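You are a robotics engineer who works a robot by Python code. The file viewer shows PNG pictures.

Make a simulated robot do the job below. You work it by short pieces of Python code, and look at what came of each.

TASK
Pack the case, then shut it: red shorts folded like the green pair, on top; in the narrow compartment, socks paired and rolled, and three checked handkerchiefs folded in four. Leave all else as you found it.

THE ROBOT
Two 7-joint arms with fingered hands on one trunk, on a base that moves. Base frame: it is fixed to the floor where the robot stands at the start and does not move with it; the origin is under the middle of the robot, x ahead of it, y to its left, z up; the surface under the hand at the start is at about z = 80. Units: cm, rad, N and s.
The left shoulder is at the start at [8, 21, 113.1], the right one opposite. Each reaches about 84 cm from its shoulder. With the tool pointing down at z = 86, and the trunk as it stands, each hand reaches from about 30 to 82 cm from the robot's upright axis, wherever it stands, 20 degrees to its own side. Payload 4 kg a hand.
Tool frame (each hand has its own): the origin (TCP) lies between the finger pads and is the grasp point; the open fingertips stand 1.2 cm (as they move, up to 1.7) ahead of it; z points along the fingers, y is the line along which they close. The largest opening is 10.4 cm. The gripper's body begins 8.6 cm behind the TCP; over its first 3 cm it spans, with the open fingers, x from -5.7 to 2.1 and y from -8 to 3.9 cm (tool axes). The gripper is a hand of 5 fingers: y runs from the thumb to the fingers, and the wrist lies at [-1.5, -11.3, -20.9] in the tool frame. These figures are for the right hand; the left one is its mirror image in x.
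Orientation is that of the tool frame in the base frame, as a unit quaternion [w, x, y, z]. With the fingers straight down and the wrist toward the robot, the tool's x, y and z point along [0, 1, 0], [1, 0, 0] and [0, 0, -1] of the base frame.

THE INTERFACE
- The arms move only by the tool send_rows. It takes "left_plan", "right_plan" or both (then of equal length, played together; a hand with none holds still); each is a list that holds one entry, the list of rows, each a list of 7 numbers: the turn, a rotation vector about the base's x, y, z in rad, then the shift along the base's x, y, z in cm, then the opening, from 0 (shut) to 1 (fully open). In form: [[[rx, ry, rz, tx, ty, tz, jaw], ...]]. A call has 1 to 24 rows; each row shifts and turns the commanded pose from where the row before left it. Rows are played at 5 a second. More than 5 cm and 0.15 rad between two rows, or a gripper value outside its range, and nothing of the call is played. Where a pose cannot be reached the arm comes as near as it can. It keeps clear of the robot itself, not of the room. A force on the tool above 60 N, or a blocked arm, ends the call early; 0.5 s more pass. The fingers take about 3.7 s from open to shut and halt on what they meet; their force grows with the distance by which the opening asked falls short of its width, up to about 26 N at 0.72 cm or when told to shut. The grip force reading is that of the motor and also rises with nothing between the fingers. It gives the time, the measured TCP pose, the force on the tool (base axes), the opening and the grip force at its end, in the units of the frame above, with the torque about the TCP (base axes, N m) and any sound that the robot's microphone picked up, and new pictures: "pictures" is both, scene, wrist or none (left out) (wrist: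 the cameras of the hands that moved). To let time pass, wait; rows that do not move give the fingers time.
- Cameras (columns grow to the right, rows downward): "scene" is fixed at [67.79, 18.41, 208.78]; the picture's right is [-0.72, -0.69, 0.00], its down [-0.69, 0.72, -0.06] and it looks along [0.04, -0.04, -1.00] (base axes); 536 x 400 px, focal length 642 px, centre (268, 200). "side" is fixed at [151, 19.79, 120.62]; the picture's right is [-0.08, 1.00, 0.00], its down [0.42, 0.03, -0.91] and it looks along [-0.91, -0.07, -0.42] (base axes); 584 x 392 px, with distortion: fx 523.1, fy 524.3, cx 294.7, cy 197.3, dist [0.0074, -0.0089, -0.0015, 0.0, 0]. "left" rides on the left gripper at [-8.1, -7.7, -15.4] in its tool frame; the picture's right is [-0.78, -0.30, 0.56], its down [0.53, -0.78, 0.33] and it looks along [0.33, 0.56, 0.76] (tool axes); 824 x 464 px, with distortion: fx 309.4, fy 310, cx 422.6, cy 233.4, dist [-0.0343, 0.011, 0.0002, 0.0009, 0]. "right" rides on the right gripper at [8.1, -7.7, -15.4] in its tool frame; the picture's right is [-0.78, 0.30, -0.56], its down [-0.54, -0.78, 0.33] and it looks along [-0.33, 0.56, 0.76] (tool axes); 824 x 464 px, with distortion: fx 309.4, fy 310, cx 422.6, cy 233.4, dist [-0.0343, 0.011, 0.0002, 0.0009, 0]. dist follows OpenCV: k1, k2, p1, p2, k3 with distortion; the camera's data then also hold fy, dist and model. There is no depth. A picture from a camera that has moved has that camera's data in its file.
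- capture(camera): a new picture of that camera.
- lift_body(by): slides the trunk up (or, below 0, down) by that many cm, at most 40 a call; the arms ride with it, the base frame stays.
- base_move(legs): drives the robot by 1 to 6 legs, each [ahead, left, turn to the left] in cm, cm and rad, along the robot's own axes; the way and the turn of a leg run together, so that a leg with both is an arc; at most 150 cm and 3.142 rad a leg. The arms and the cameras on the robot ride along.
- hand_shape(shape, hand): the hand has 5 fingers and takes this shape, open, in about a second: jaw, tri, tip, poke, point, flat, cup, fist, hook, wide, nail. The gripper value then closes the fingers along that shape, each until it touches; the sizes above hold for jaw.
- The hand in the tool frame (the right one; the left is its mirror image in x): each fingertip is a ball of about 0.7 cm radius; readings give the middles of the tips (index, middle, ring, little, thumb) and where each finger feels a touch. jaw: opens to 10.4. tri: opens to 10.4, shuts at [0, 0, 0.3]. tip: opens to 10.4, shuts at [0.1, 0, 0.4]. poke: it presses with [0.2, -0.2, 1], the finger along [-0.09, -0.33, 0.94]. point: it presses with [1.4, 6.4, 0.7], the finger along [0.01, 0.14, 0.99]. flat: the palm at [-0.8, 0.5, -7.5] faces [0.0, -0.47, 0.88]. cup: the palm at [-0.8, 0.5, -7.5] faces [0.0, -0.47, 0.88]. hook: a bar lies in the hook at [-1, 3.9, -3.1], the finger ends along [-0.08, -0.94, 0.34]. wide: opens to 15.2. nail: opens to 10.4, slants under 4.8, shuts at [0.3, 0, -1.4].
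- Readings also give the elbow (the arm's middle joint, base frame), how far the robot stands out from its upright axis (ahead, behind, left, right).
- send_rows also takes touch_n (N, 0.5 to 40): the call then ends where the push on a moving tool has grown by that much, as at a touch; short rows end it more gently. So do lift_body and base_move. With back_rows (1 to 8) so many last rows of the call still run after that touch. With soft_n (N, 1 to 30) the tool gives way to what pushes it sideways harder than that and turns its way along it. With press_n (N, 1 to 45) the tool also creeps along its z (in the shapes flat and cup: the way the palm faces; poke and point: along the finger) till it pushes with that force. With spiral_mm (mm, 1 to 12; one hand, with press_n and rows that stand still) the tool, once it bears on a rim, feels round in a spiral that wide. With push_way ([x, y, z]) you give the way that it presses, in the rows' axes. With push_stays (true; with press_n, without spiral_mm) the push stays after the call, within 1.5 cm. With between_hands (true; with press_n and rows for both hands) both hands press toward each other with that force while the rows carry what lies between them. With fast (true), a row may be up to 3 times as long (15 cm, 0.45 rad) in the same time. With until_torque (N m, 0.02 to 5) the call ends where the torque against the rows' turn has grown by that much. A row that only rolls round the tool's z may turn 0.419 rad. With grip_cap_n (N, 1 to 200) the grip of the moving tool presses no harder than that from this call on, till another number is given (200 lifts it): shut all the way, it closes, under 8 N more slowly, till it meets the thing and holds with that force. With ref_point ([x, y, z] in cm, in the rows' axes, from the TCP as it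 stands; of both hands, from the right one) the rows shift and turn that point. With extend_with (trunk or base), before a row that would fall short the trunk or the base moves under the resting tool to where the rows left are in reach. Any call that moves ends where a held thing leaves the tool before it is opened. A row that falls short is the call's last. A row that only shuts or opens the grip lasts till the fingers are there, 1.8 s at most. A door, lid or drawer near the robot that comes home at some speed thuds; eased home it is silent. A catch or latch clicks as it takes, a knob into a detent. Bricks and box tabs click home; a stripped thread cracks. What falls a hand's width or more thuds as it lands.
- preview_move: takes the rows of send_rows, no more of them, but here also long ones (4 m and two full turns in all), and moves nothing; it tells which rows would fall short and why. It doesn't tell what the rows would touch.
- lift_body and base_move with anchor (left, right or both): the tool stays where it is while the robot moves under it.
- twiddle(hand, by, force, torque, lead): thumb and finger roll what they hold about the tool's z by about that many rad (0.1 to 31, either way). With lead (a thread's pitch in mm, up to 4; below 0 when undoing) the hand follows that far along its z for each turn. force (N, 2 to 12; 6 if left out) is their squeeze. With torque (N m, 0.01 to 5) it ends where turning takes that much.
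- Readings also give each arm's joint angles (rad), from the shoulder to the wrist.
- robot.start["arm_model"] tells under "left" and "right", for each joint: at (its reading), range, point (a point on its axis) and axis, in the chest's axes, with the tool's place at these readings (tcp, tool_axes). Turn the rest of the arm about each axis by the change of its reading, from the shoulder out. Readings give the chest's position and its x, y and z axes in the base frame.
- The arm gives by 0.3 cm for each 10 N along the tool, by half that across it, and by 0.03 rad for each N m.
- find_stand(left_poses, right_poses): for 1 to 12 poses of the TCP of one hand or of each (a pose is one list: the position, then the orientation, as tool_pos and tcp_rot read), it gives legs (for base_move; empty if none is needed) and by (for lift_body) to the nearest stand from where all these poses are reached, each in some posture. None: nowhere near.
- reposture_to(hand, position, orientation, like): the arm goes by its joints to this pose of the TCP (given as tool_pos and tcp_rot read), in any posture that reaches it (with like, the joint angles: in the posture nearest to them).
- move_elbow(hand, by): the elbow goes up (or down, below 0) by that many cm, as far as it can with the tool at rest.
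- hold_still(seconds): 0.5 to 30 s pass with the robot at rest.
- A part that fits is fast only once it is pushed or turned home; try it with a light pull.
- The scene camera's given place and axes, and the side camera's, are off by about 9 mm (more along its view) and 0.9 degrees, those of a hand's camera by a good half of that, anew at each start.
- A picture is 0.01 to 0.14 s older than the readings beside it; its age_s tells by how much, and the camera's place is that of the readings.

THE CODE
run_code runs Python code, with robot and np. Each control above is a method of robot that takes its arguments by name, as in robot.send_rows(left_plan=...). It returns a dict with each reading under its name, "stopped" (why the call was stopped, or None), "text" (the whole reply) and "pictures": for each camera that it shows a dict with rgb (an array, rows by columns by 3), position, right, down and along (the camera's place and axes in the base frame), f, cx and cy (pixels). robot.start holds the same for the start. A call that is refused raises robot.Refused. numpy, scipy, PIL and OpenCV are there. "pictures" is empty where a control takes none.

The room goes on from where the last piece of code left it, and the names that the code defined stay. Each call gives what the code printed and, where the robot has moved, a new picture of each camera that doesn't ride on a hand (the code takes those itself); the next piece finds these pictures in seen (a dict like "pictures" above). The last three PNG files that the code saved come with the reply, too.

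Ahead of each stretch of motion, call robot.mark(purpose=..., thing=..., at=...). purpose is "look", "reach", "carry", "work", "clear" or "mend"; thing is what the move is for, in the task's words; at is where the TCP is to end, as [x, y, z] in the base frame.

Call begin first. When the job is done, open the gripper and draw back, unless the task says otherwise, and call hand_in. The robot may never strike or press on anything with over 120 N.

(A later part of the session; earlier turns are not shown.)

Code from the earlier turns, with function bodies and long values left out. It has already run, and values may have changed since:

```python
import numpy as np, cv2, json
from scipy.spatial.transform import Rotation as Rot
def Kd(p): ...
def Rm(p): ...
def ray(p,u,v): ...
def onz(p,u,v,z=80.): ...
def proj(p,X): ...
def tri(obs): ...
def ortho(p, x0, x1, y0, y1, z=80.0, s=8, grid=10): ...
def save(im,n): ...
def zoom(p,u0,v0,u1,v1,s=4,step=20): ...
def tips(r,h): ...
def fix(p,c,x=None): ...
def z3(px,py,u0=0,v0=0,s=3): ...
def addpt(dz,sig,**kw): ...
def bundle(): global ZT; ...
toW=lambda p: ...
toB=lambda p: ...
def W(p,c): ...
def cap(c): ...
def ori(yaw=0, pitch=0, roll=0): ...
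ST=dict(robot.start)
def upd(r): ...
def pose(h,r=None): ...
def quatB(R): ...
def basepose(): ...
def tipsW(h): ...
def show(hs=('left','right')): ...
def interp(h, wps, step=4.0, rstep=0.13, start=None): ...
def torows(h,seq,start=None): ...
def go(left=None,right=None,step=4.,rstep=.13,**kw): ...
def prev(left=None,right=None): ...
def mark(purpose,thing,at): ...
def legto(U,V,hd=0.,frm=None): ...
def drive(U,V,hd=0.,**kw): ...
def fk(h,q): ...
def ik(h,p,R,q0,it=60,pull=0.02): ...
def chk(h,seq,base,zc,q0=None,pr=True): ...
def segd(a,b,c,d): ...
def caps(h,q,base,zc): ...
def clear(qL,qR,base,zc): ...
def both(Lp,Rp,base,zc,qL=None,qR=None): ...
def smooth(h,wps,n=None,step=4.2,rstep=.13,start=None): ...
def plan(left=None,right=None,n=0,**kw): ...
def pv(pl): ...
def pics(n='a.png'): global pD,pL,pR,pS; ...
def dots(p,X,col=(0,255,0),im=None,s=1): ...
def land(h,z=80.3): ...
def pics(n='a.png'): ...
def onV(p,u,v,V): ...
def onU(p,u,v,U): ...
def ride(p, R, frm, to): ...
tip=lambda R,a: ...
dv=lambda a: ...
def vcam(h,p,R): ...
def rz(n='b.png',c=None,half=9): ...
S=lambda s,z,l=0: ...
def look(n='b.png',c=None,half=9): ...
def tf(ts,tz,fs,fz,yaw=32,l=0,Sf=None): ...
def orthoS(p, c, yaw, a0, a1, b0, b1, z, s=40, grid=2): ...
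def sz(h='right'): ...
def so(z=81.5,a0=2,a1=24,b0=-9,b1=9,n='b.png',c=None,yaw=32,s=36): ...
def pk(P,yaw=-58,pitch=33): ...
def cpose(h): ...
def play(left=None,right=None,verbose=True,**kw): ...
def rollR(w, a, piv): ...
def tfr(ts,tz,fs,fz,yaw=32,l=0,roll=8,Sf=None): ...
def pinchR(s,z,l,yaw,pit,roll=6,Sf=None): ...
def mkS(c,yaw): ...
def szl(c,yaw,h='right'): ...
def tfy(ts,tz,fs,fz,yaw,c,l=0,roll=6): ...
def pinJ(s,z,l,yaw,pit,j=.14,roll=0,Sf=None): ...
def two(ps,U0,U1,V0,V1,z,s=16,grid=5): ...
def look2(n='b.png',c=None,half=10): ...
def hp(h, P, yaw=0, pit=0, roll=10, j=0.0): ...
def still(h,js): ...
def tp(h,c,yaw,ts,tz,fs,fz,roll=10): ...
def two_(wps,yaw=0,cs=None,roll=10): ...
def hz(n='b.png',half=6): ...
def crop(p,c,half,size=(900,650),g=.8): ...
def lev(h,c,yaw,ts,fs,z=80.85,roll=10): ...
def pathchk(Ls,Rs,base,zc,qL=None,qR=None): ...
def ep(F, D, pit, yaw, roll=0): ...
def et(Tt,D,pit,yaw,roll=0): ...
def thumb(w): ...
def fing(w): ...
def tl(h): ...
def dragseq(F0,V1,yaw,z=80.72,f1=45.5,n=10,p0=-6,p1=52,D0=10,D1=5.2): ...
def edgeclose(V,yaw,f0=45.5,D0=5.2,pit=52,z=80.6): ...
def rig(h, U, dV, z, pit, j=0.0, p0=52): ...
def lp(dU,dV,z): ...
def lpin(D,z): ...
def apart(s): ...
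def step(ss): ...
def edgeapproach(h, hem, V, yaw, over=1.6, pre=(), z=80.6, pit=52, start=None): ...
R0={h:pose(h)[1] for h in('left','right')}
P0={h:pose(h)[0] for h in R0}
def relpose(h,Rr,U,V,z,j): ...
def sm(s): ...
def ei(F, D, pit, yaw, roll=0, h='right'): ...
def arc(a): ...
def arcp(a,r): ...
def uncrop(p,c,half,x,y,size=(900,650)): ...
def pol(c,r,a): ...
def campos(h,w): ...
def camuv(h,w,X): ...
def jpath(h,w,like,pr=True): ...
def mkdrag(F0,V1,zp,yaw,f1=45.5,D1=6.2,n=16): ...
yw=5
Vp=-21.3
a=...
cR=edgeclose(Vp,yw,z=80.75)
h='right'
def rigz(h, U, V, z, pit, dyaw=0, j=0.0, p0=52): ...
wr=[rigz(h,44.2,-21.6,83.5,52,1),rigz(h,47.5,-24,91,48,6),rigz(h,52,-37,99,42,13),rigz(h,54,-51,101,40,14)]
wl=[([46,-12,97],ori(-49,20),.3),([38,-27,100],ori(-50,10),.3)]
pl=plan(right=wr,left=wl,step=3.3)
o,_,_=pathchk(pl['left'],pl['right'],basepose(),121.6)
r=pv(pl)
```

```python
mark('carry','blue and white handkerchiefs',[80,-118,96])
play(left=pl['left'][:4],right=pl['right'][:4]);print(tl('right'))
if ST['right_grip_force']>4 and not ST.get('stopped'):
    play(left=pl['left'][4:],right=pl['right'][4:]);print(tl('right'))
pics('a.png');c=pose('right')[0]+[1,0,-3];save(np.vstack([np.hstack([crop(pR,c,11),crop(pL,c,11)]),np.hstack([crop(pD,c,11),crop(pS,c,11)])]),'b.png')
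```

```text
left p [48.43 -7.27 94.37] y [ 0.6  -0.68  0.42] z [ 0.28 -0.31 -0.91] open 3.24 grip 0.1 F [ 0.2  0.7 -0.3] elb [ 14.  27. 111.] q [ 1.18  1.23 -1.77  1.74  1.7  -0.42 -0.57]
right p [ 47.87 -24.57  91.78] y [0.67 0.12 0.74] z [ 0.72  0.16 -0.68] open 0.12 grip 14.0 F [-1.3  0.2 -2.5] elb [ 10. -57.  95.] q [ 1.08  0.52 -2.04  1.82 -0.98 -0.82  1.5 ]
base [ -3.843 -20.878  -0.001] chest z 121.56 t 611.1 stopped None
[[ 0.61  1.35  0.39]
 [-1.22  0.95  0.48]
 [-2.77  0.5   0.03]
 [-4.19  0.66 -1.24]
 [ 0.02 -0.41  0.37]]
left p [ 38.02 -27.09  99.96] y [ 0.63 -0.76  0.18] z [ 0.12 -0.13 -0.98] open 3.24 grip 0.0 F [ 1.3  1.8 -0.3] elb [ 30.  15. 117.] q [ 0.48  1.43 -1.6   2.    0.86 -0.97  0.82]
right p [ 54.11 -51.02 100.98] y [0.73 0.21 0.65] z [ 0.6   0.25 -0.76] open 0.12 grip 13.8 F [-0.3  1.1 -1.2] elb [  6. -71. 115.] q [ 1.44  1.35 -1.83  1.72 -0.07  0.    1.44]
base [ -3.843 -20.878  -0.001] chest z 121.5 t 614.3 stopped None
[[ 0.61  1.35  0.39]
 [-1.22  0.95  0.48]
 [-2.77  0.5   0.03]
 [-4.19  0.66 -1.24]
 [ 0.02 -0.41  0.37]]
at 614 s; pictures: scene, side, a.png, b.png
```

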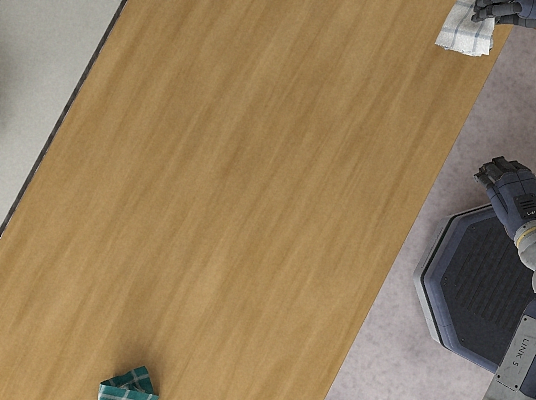

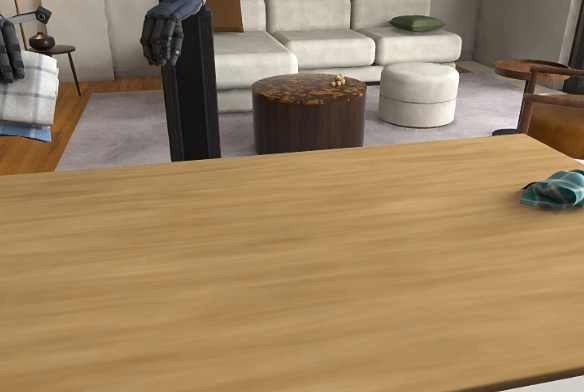

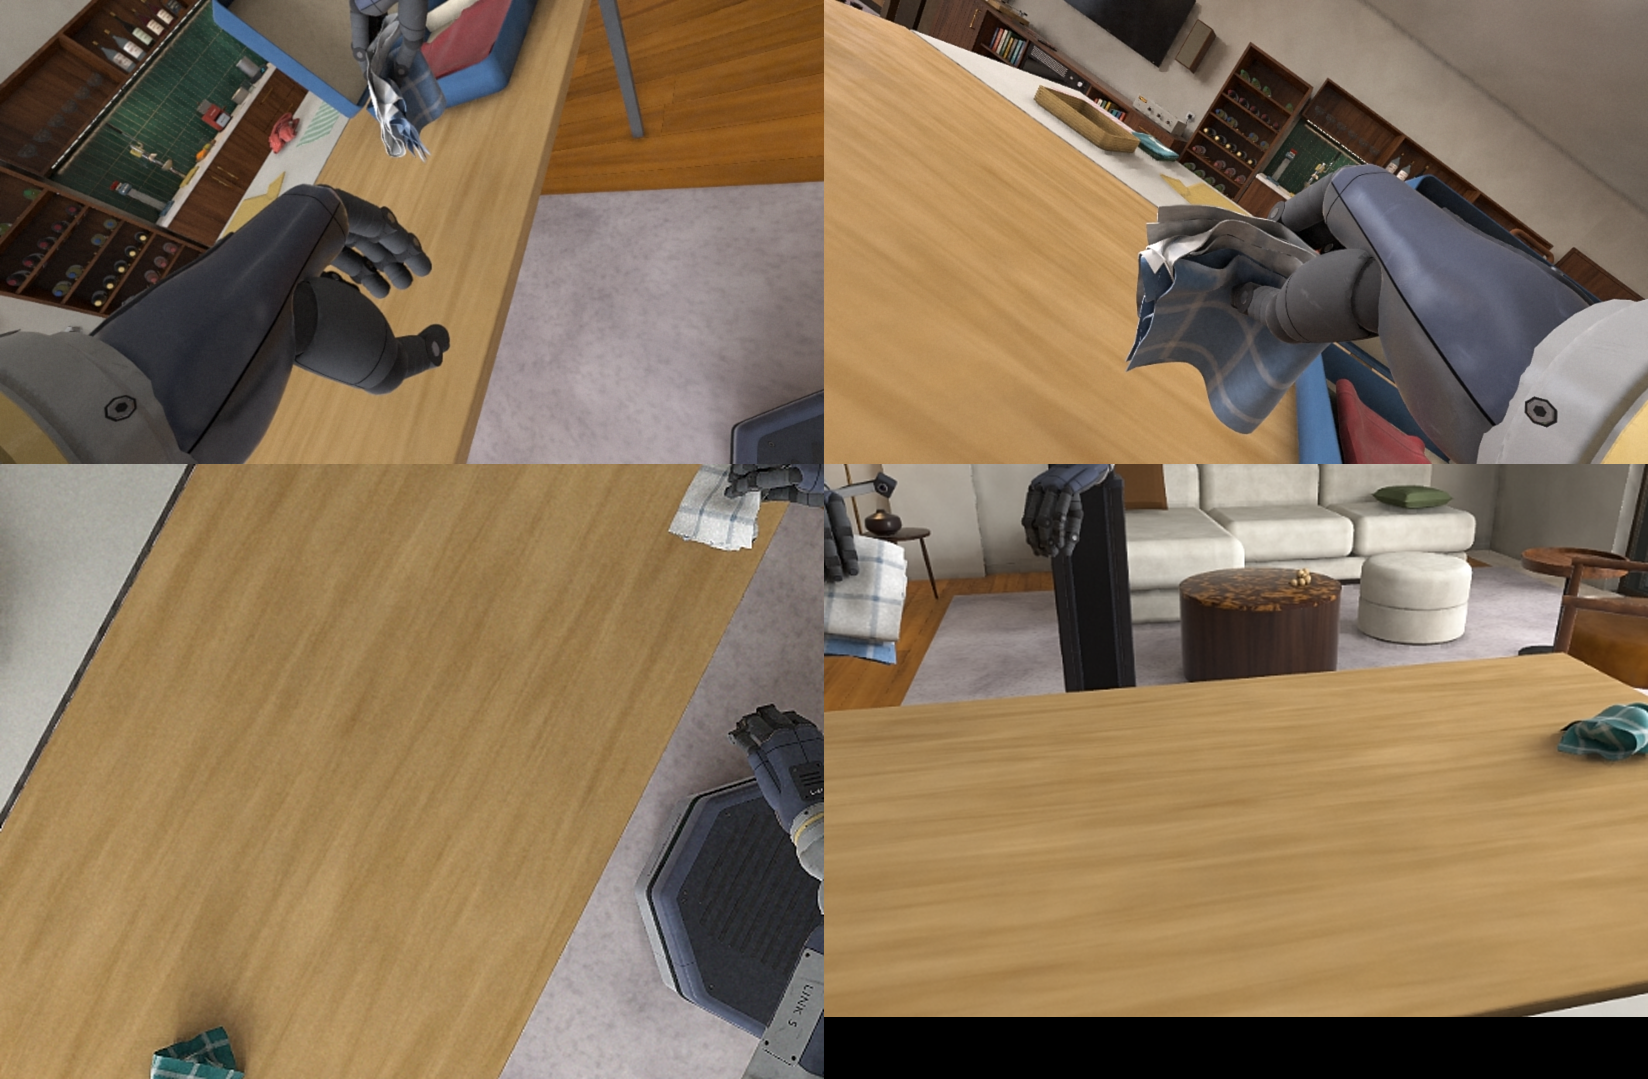

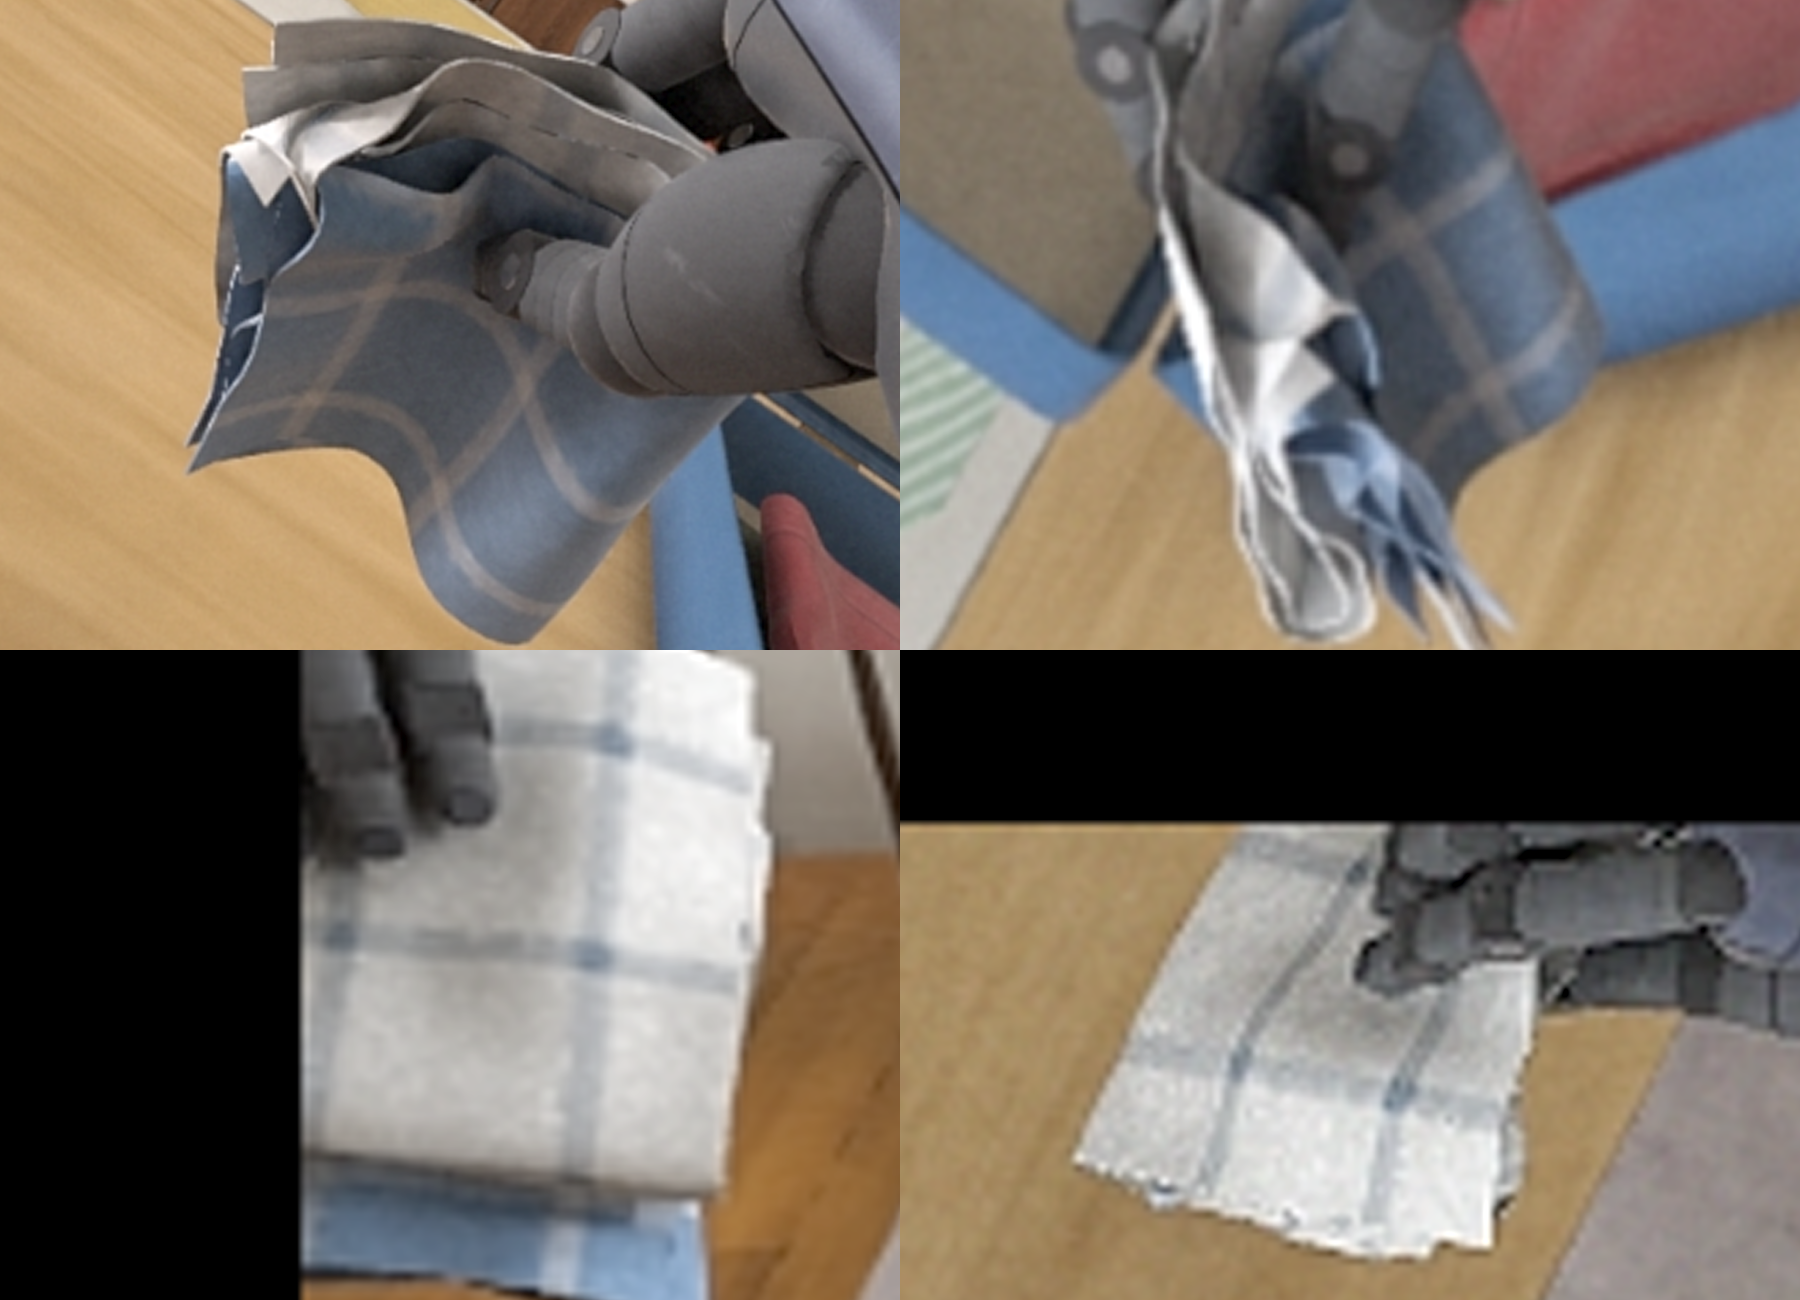

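```python
drive(19.5,-87,0)
pics('a.png');save(two([pL,pR],52,96,-132,-100,81,s=20,grid=5),'b.png')
```

```text
left p [ 61.34 -94.89 100.02] y [ 0.64 -0.75  0.18] z [ 0.12 -0.13 -0.98] open 3.24 grip 0.0 F [1.3 1.1 1.4] elb [ 52. -51. 117.] q [ 0.53  1.43 -1.6   2.03  0.88 -0.95  0.79]
right p [  77.8  -118.5   100.94] y [0.73 0.22 0.65] z [ 0.6   0.26 -0.76] open 0.12 grip 14.2 F [-1.6  0.6 -1. ] elb [  31. -140.  115.] q [ 1.42  1.36 -1.83  1.75 -0.07 -0.05  1.44]
base [ 19.812 -89.648   0.012] chest z 121.33 t 629.7 stopped None
at 630 s; pictures: scene, side, a.png, b.png
```

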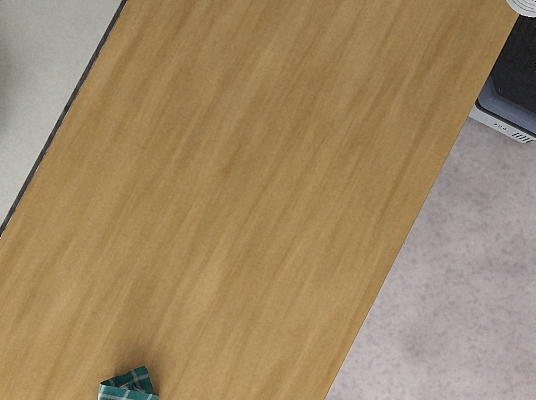

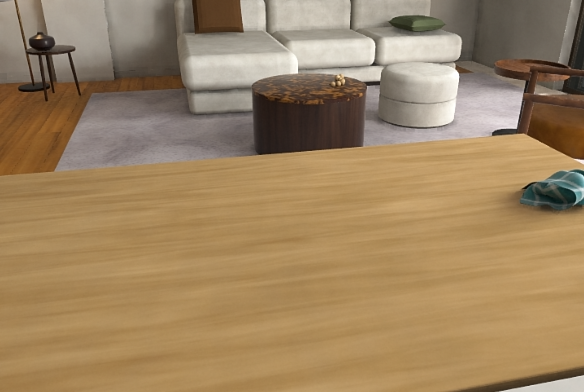

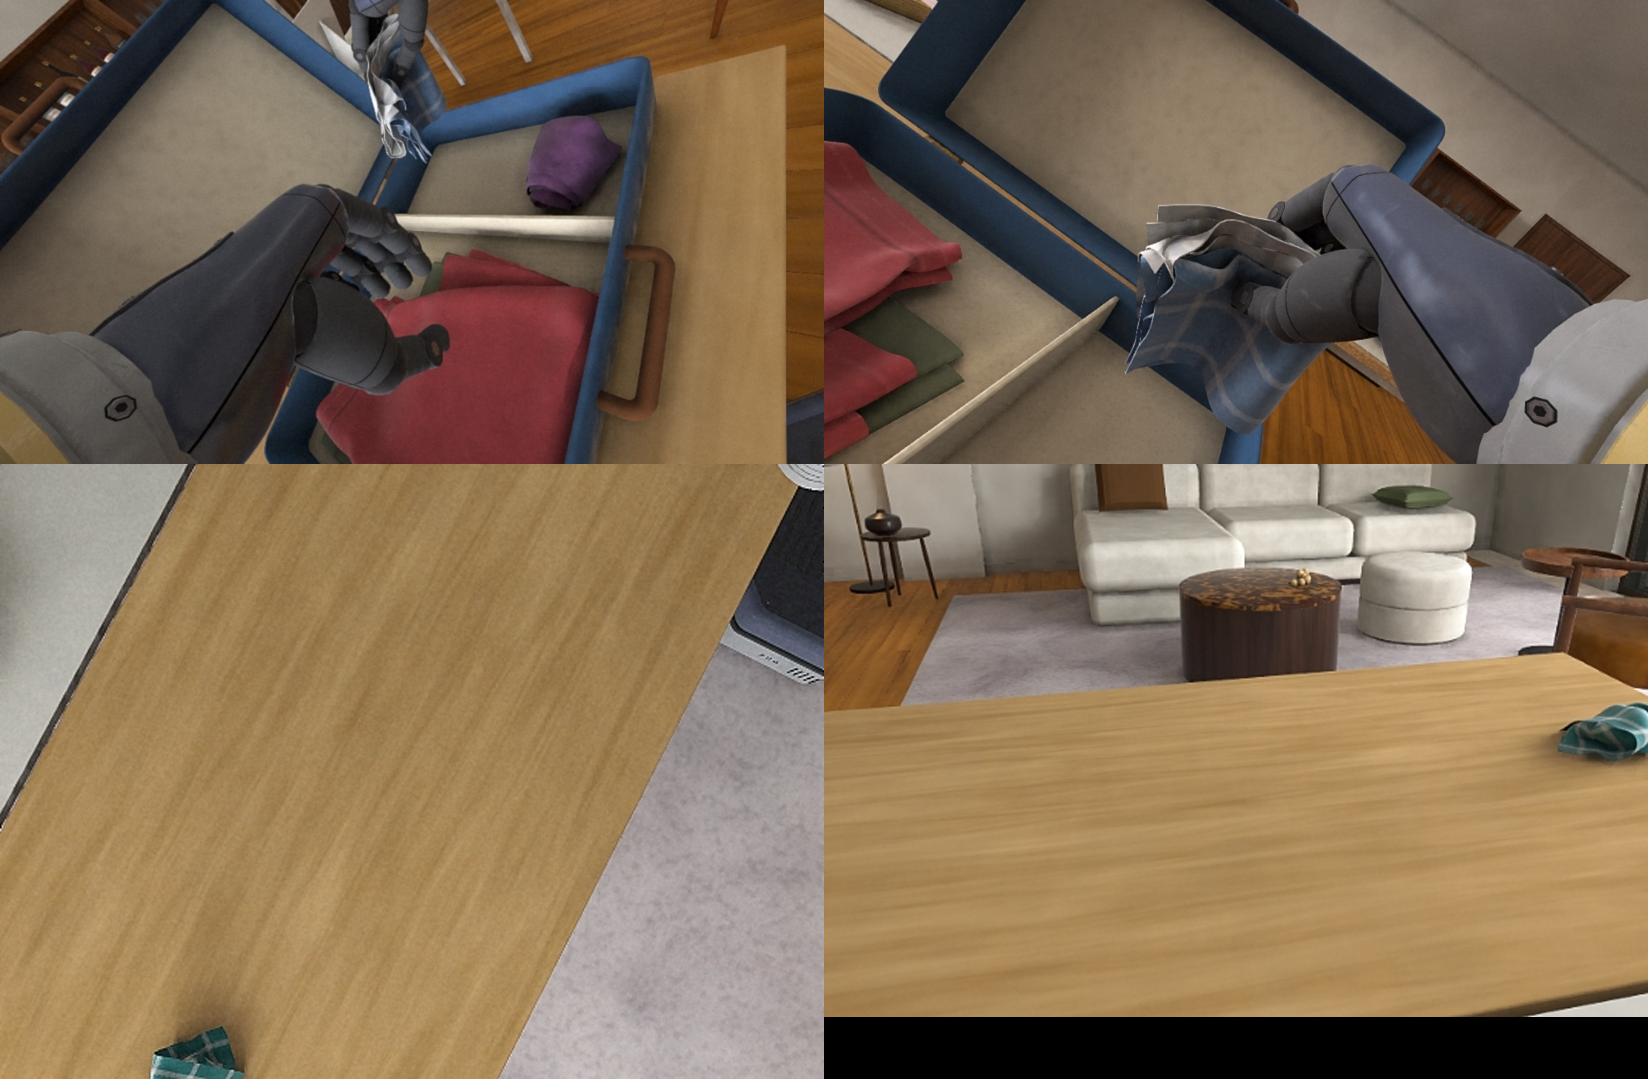

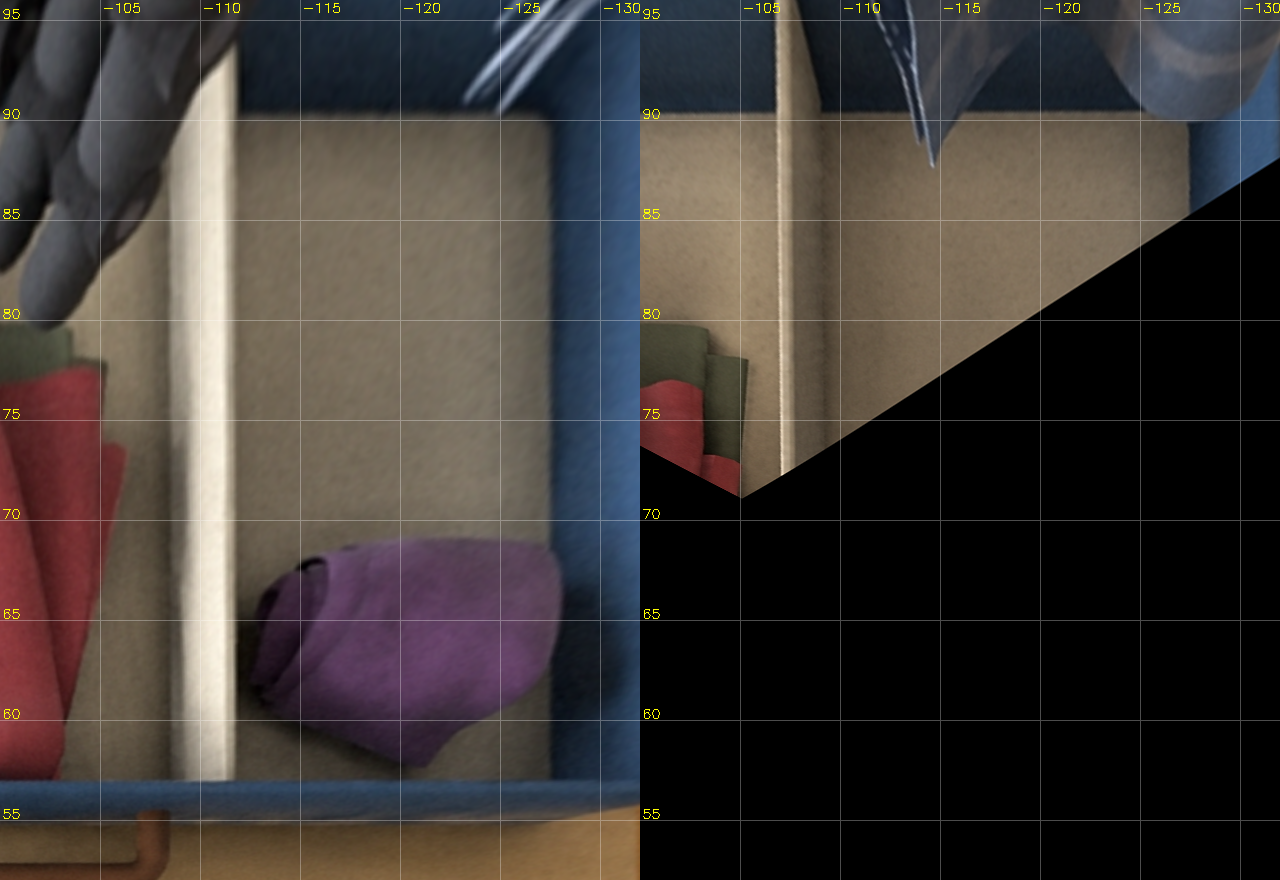

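```python
c=pose('right')[0]+[1,0,-3]
save(np.hstack([crop(pR,c,11),crop(pL,c+[0,0,-1],12)]),'b.png');print(c)
```

```text
[  78.80021253 -118.50240264   97.94      ]
at 630 s; pictures: b.png
```

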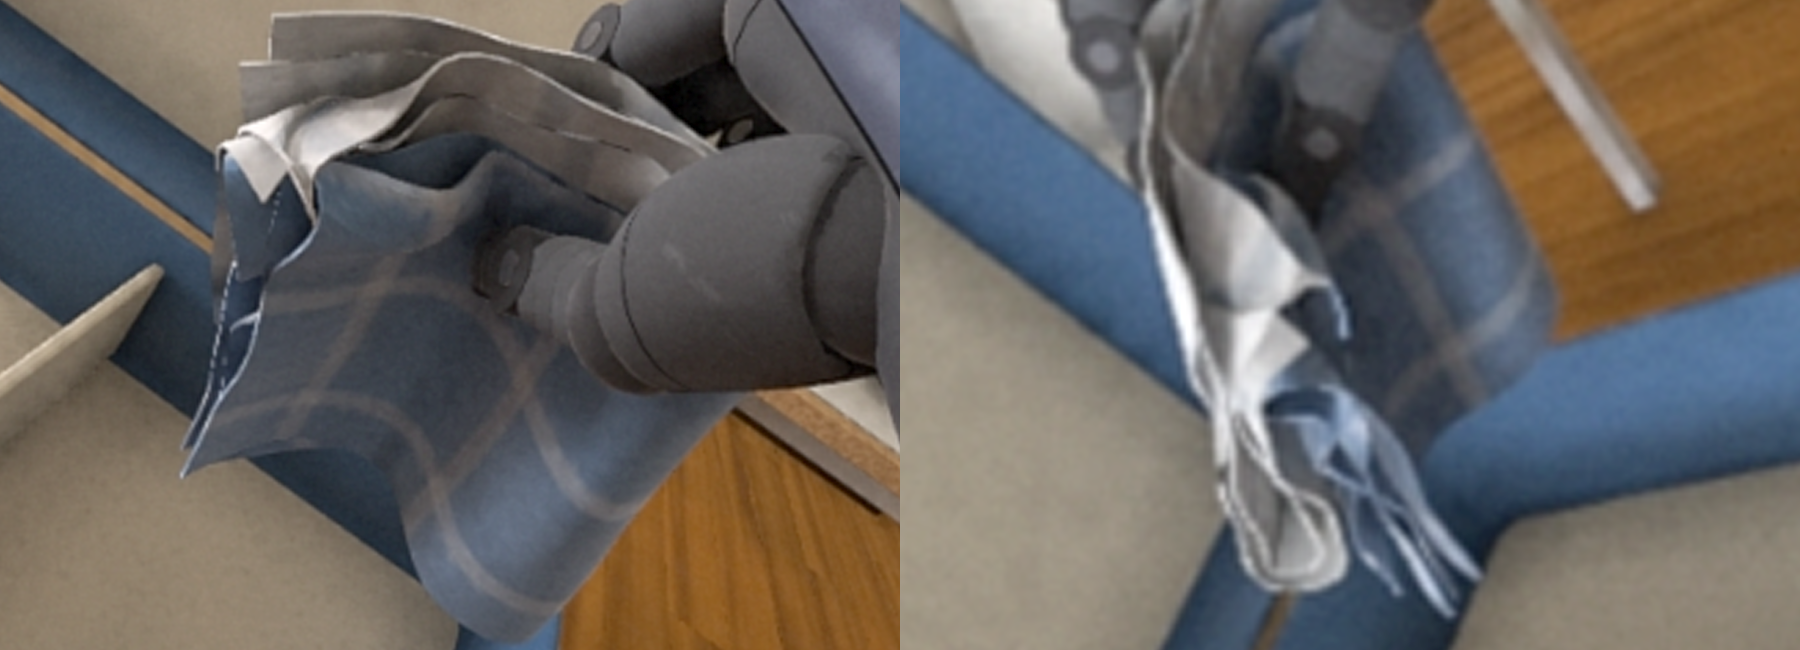

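```python
cl=c+[0,0,-1]
print('B low left',tri([uncrop(pR,c,11,182,478),uncrop(pL,cl,12,580,580)]))
print('B low left2',tri([uncrop(pR,c,11,182,448),uncrop(pL,cl,12,553,616)]))
print('B low right',tri([uncrop(pR,c,11,525,642),uncrop(pL,cl,12,655,335)]))
print('B low mid',tri([uncrop(pR,c,11,370,452),uncrop(pL,cl,12,535,445)]))
print('W top left',tri([uncrop(pR,c,11,272,14),uncrop(pL,cl,12,290,370)]))
print('link',tri([uncrop(pR,c,11,315,218),uncrop(pL,cl,12,430,290)]))
```

```text
B low left (array([  77.95693365, -115.39890801,   90.6535956 ]), [array([-0.,  0.]), array([-0., -0.])])
B low left2 (array([  79.24831056, -114.86416804,   90.07460788]), [array([-0.5,  0.9]), array([-0.4, -0.1])])
B low right (array([  81.30679233, -126.15238543,   89.40755457]), [array([-0.9,  2.8]), array([-1.2, -0.3])])
B low mid (array([  80.24820694, -119.03701934,   92.4239166 ]), [array([-1.5,  2.8]), array([-1.4, -0.5])])
W top left (array([  75.6936442 , -111.9026056 ,  102.09693952]), [array([-7.5,  8.1]), array([-4.4, -3.5])])
link (array([  74.41920034, -114.96814769,  100.32671272]), [array([-1.9,  2.6]), array([-1.2, -0.7])])
at 630 s; pictures: none, as the robot has not moved
```

```python
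h='right';Vc=-117.0
def rz_(U,z,p,j=0.): return rigz(h,U,Vc,z,p,14,j)
a=smooth(h,[rz_(83.5,98.5,40),rz_(86,94,38),rz_(85.9,92,36),rz_(85,90.3,32),rz_(82,87.7,22),rz_(79,85,10),rz_(77.5,83,0)],step=2.4)
w=rz_(77.3,82.3,-3);Fp=fing(w);Fp[2]=81.75
def fz(F,p,j):
    w=rz_(77,82,p,j);return (w[0]+F-fing(w),w[1],j)
a+=[fz(Fp+[0,0,.4],-2,0),fz(Fp,-3,0)]
rel=[fz(Fp,-3-14*i/11,.058*i) for i in range(1,12)]
print([thumb(w).round(1).tolist() for w in rel],Fp)
up=[fz(Fp+[0,0,z],-16,.62) for z in(1.2,3.5)]+smooth(h,[([70,-113,100],ori(15,10),.3)],start=fz(Fp+[0,0,3.5],-16,.62))
r=pv({'right':a+rel+up})
L=[(*pose('left'),.3)]*len(a+rel+up)
o,_,_=pathchk(L,a+rel+up,basepose(),121.4);print(o[:,[3,4,6]].T)
```

```text
[[76.0, -117.2, 81.9], [75.4, -117.3, 82.0], [74.8, -117.4, 82.1], [74.2, -117.6, 82.3], [73.7, -117.7, 82.4], [73.1, -117.8, 82.6], [72.5, -117.9, 82.8], [72.0, -118.0, 83.1], [71.4, -118.2, 83.3], [70.9, -118.3, 83.6], [70.4, -118.4, 84.0]] [  77.97655591 -116.74929464   81.75      ]
32 rows: right hand would fall short: row 21, 22, 23, 24 (row 21: the arm would meet the robot's body; short by 2.6 cm and 0.087 rad; another posture of the arm reaches the last pose; with extend_with the robot looks for a place from which the rows are in reach)
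right fingertips at the last pose, as now bent (base frame): [[100.4, -86.7, 99.9], [101.0, -88.4, 99.8], [101.4, -90.0, 100.2], [102.2, -91.2, 101.4], [99.3, -88.1, 99.8]]
[[ 0.    0.    0.    0.    0.    0.    0.    0.    0.    0.    0.    0.    0.    0.    0.    0.    0.    0.    0.    0.    0.    0.    0.    0.    0.    0.    0.    0.    0.    0.    0.56  1.03]
 [ 0.53  0.6   0.66  0.71  0.75  0.76  0.68  0.57  0.45  0.31  0.19  0.12  0.11  0.11  0.11  0.11  0.11  0.11  0.12  0.12  0.13  0.14  0.15  0.17  0.17  0.17  0.16  0.06  0.03  0.02  0.02  0.02]
 [15.32 14.74 14.64 14.86 15.01 15.06 14.98 14.78 14.61 14.55 14.68 15.02 15.17 15.3  15.38 15.47 15.56 15.65 15.75 15.85 15.95 16.07 16.18 16.31 16.43 16.37 16.56 14.3  12.39 10.91 11.44 12.6 ]]
at 630 s; pictures: scene, side
```

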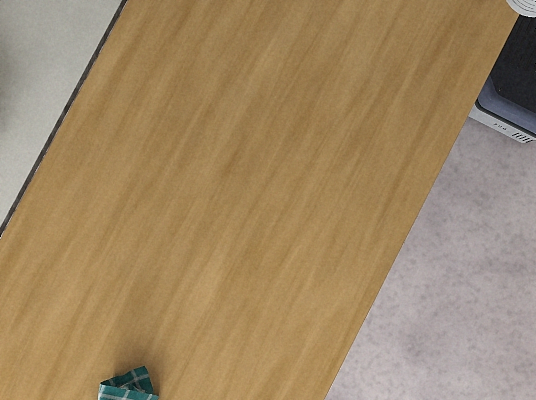

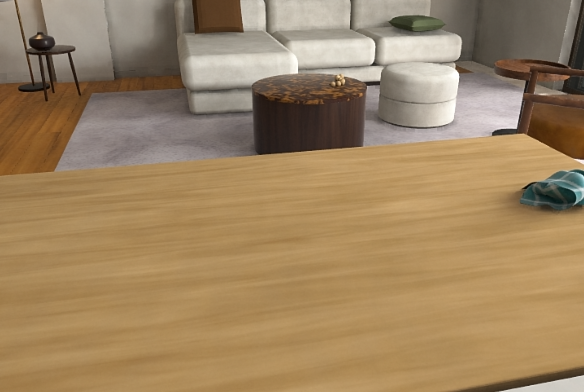

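```python
up=[fz(Fp+[0,0,1.2],-15,.62),fz(Fp+[0,0,3.3],-10,.62)]
up+=smooth(h,[([73,-117,92],ori(15,12),.45),([70,-115,99],ori(15,28),.3)],start=up[-1])
r=pv({'right':a+rel+up})
r2=pv({'right':a})
if 'every row' in r2['text']:
    mark('carry','blue and white handkerchiefs',a[-1][0])
    play(right=a);print(tipsW('right').round(2))
    pics('a.png');save(np.hstack([crop(pL,[80,-118,82],13),crop(pR,[80,-118,82],10)]),'b.png')
```

```text
33 rows: right hand would fall short: row 21, 22, 23, 24 (row 21: the arm would meet the robot's body; short by 2.5 cm and 0.244 rad; another posture of the arm reaches the last pose; with extend_with the robot looks for a place from which the rows are in reach)
right fingertips at the last pose, as now bent (base frame): [[100.9, -88.6, 99.4], [101.6, -90.3, 99.1], [102.0, -92.0, 99.4], [102.4, -93.4, 100.5], [99.9, -89.9, 98.7]]
14 rows: every row is in reach
right fingertips at the last pose, as now bent (base frame): [[108.5, -88.4, 82.0], [108.9, -90.1, 81.5], [109.4, -91.8, 81.5], [110.4, -93.1, 82.3], [107.3, -89.8, 82.0]]
right p [  77.39 -116.99   82.54] y [ 0.98  0.2  -0.03] z [-0.08  0.25 -0.96] open 0.12 grip 14.0 F [0.4 2.5 6. ] elb [  50. -130.  126.] q [ 0.72  1.69 -2.57  1.25  0.22  0.22  2.12]
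base [ 19.806 -89.667   0.013] chest z 121.29 t 633.5 stopped None
[[  78.56 -116.04   82.29]
 [  78.48 -117.89   81.75]
 [  78.34 -119.57   81.83]
 [  78.92 -121.13   82.6 ]
 [  76.78 -116.91   82.28]]
at 634 s; pictures: scene, side, a.png, b.png
```

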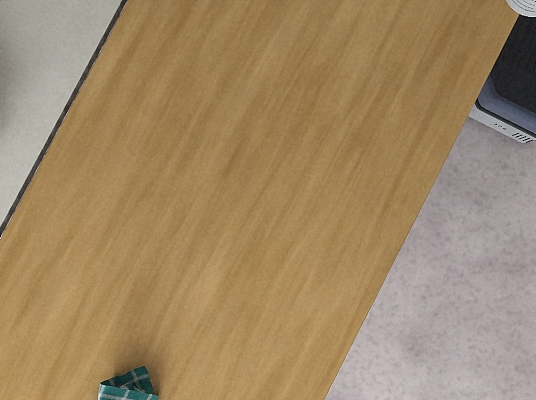

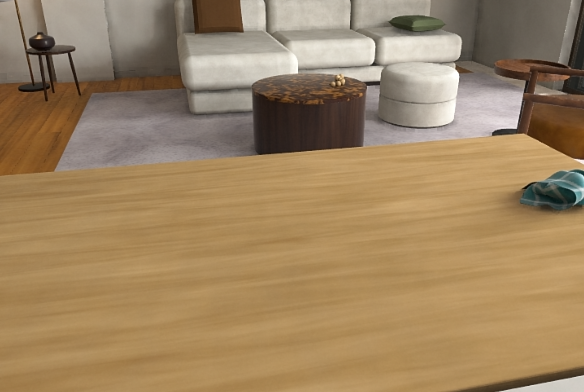

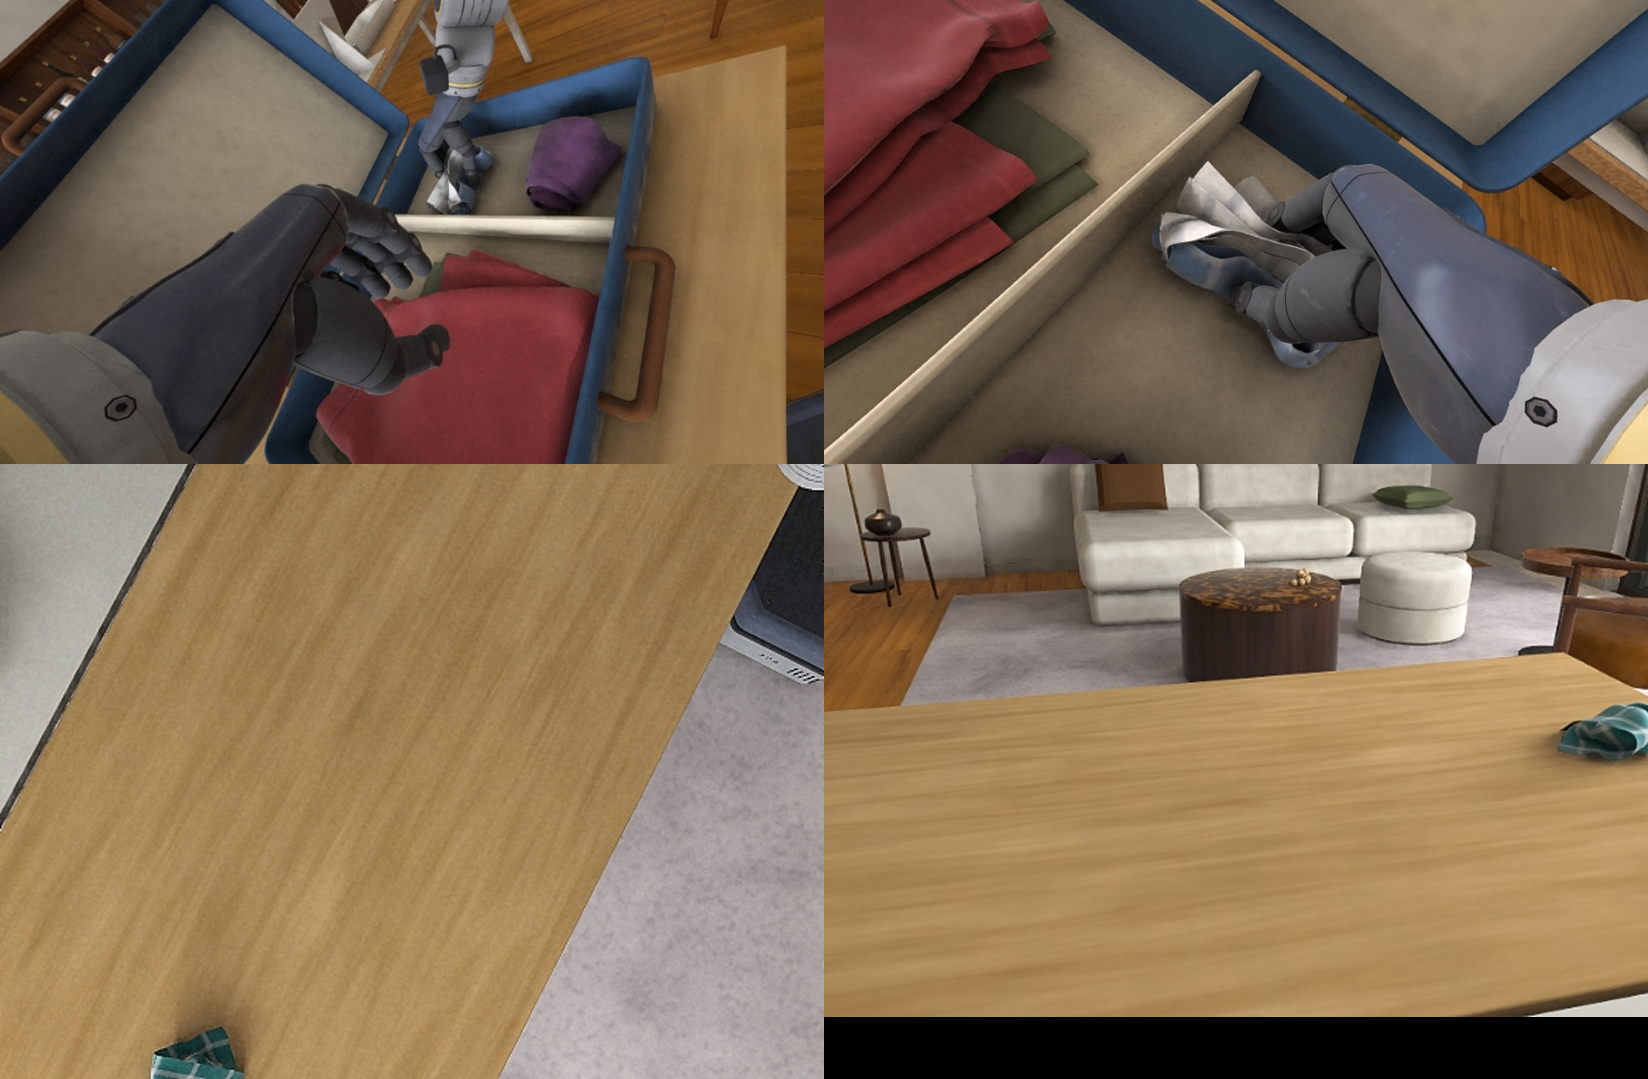

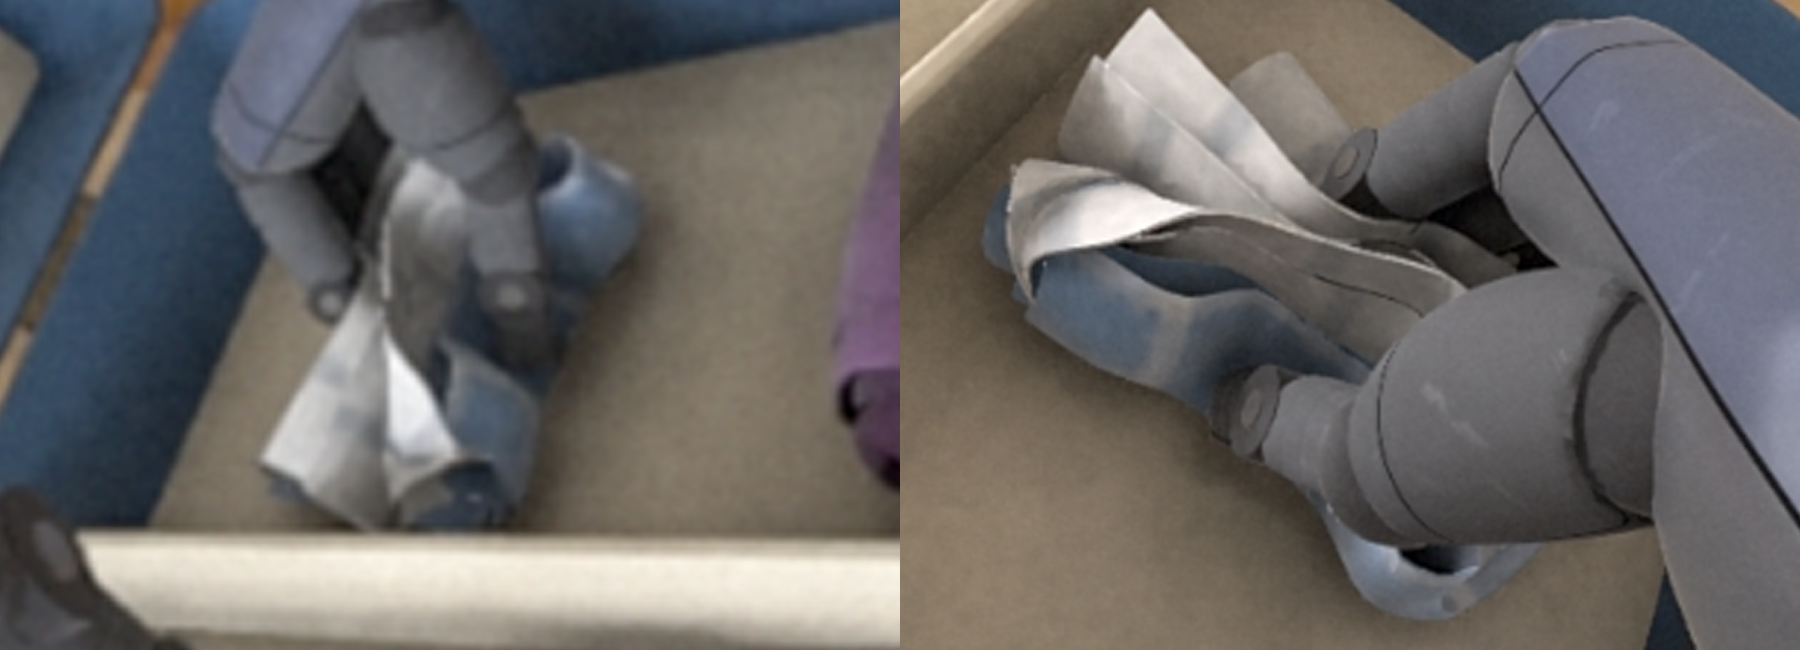

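```python
Fp2=Fp+[.15,0,.15]
rel=[fz(Fp2,-3-13*i/12,.056*i) for i in range(1,13)]
r=pv({'right':rel})
if 'every row' in r['text']:
    mark('clear','blue and white handkerchiefs',[71,-116,96])
    play(right=rel);print(tipsW('right').round(2))
    pics('a.png');save(np.hstack([crop(pL,[78,-118,82],13),crop(pR,[77,-118,82],10)]),'b.png')
```

```text
12 rows: every row is in reach
right fingertips at the last pose, as now bent (base frame): [[105.6, -90.0, 82.6], [106.0, -91.8, 82.1], [106.3, -93.5, 82.2], [107.6, -94.7, 82.7], [104.3, -91.3, 83.0]]
right p [  74.27 -117.7    83.58] y [ 0.95  0.2  -0.24] z [-0.29  0.25 -0.92] open 6.82 grip 0.1 F [0.9 1.6 3.4] elb [  50. -129.  128.] q [ 0.7   1.75 -2.57  1.22 -0.22  0.44  2.65]
base [ 19.806 -89.667   0.013] chest z 121.29 t 636.5 stopped None
[[  78.12 -116.23   82.4 ]
 [  78.3  -117.8    81.92]
 [  78.97 -119.38   81.7 ]
 [  79.02 -121.16   82.47]
 [  70.1  -118.63   84.33]]
at 636 s; pictures: scene, side, a.png, b.png
```

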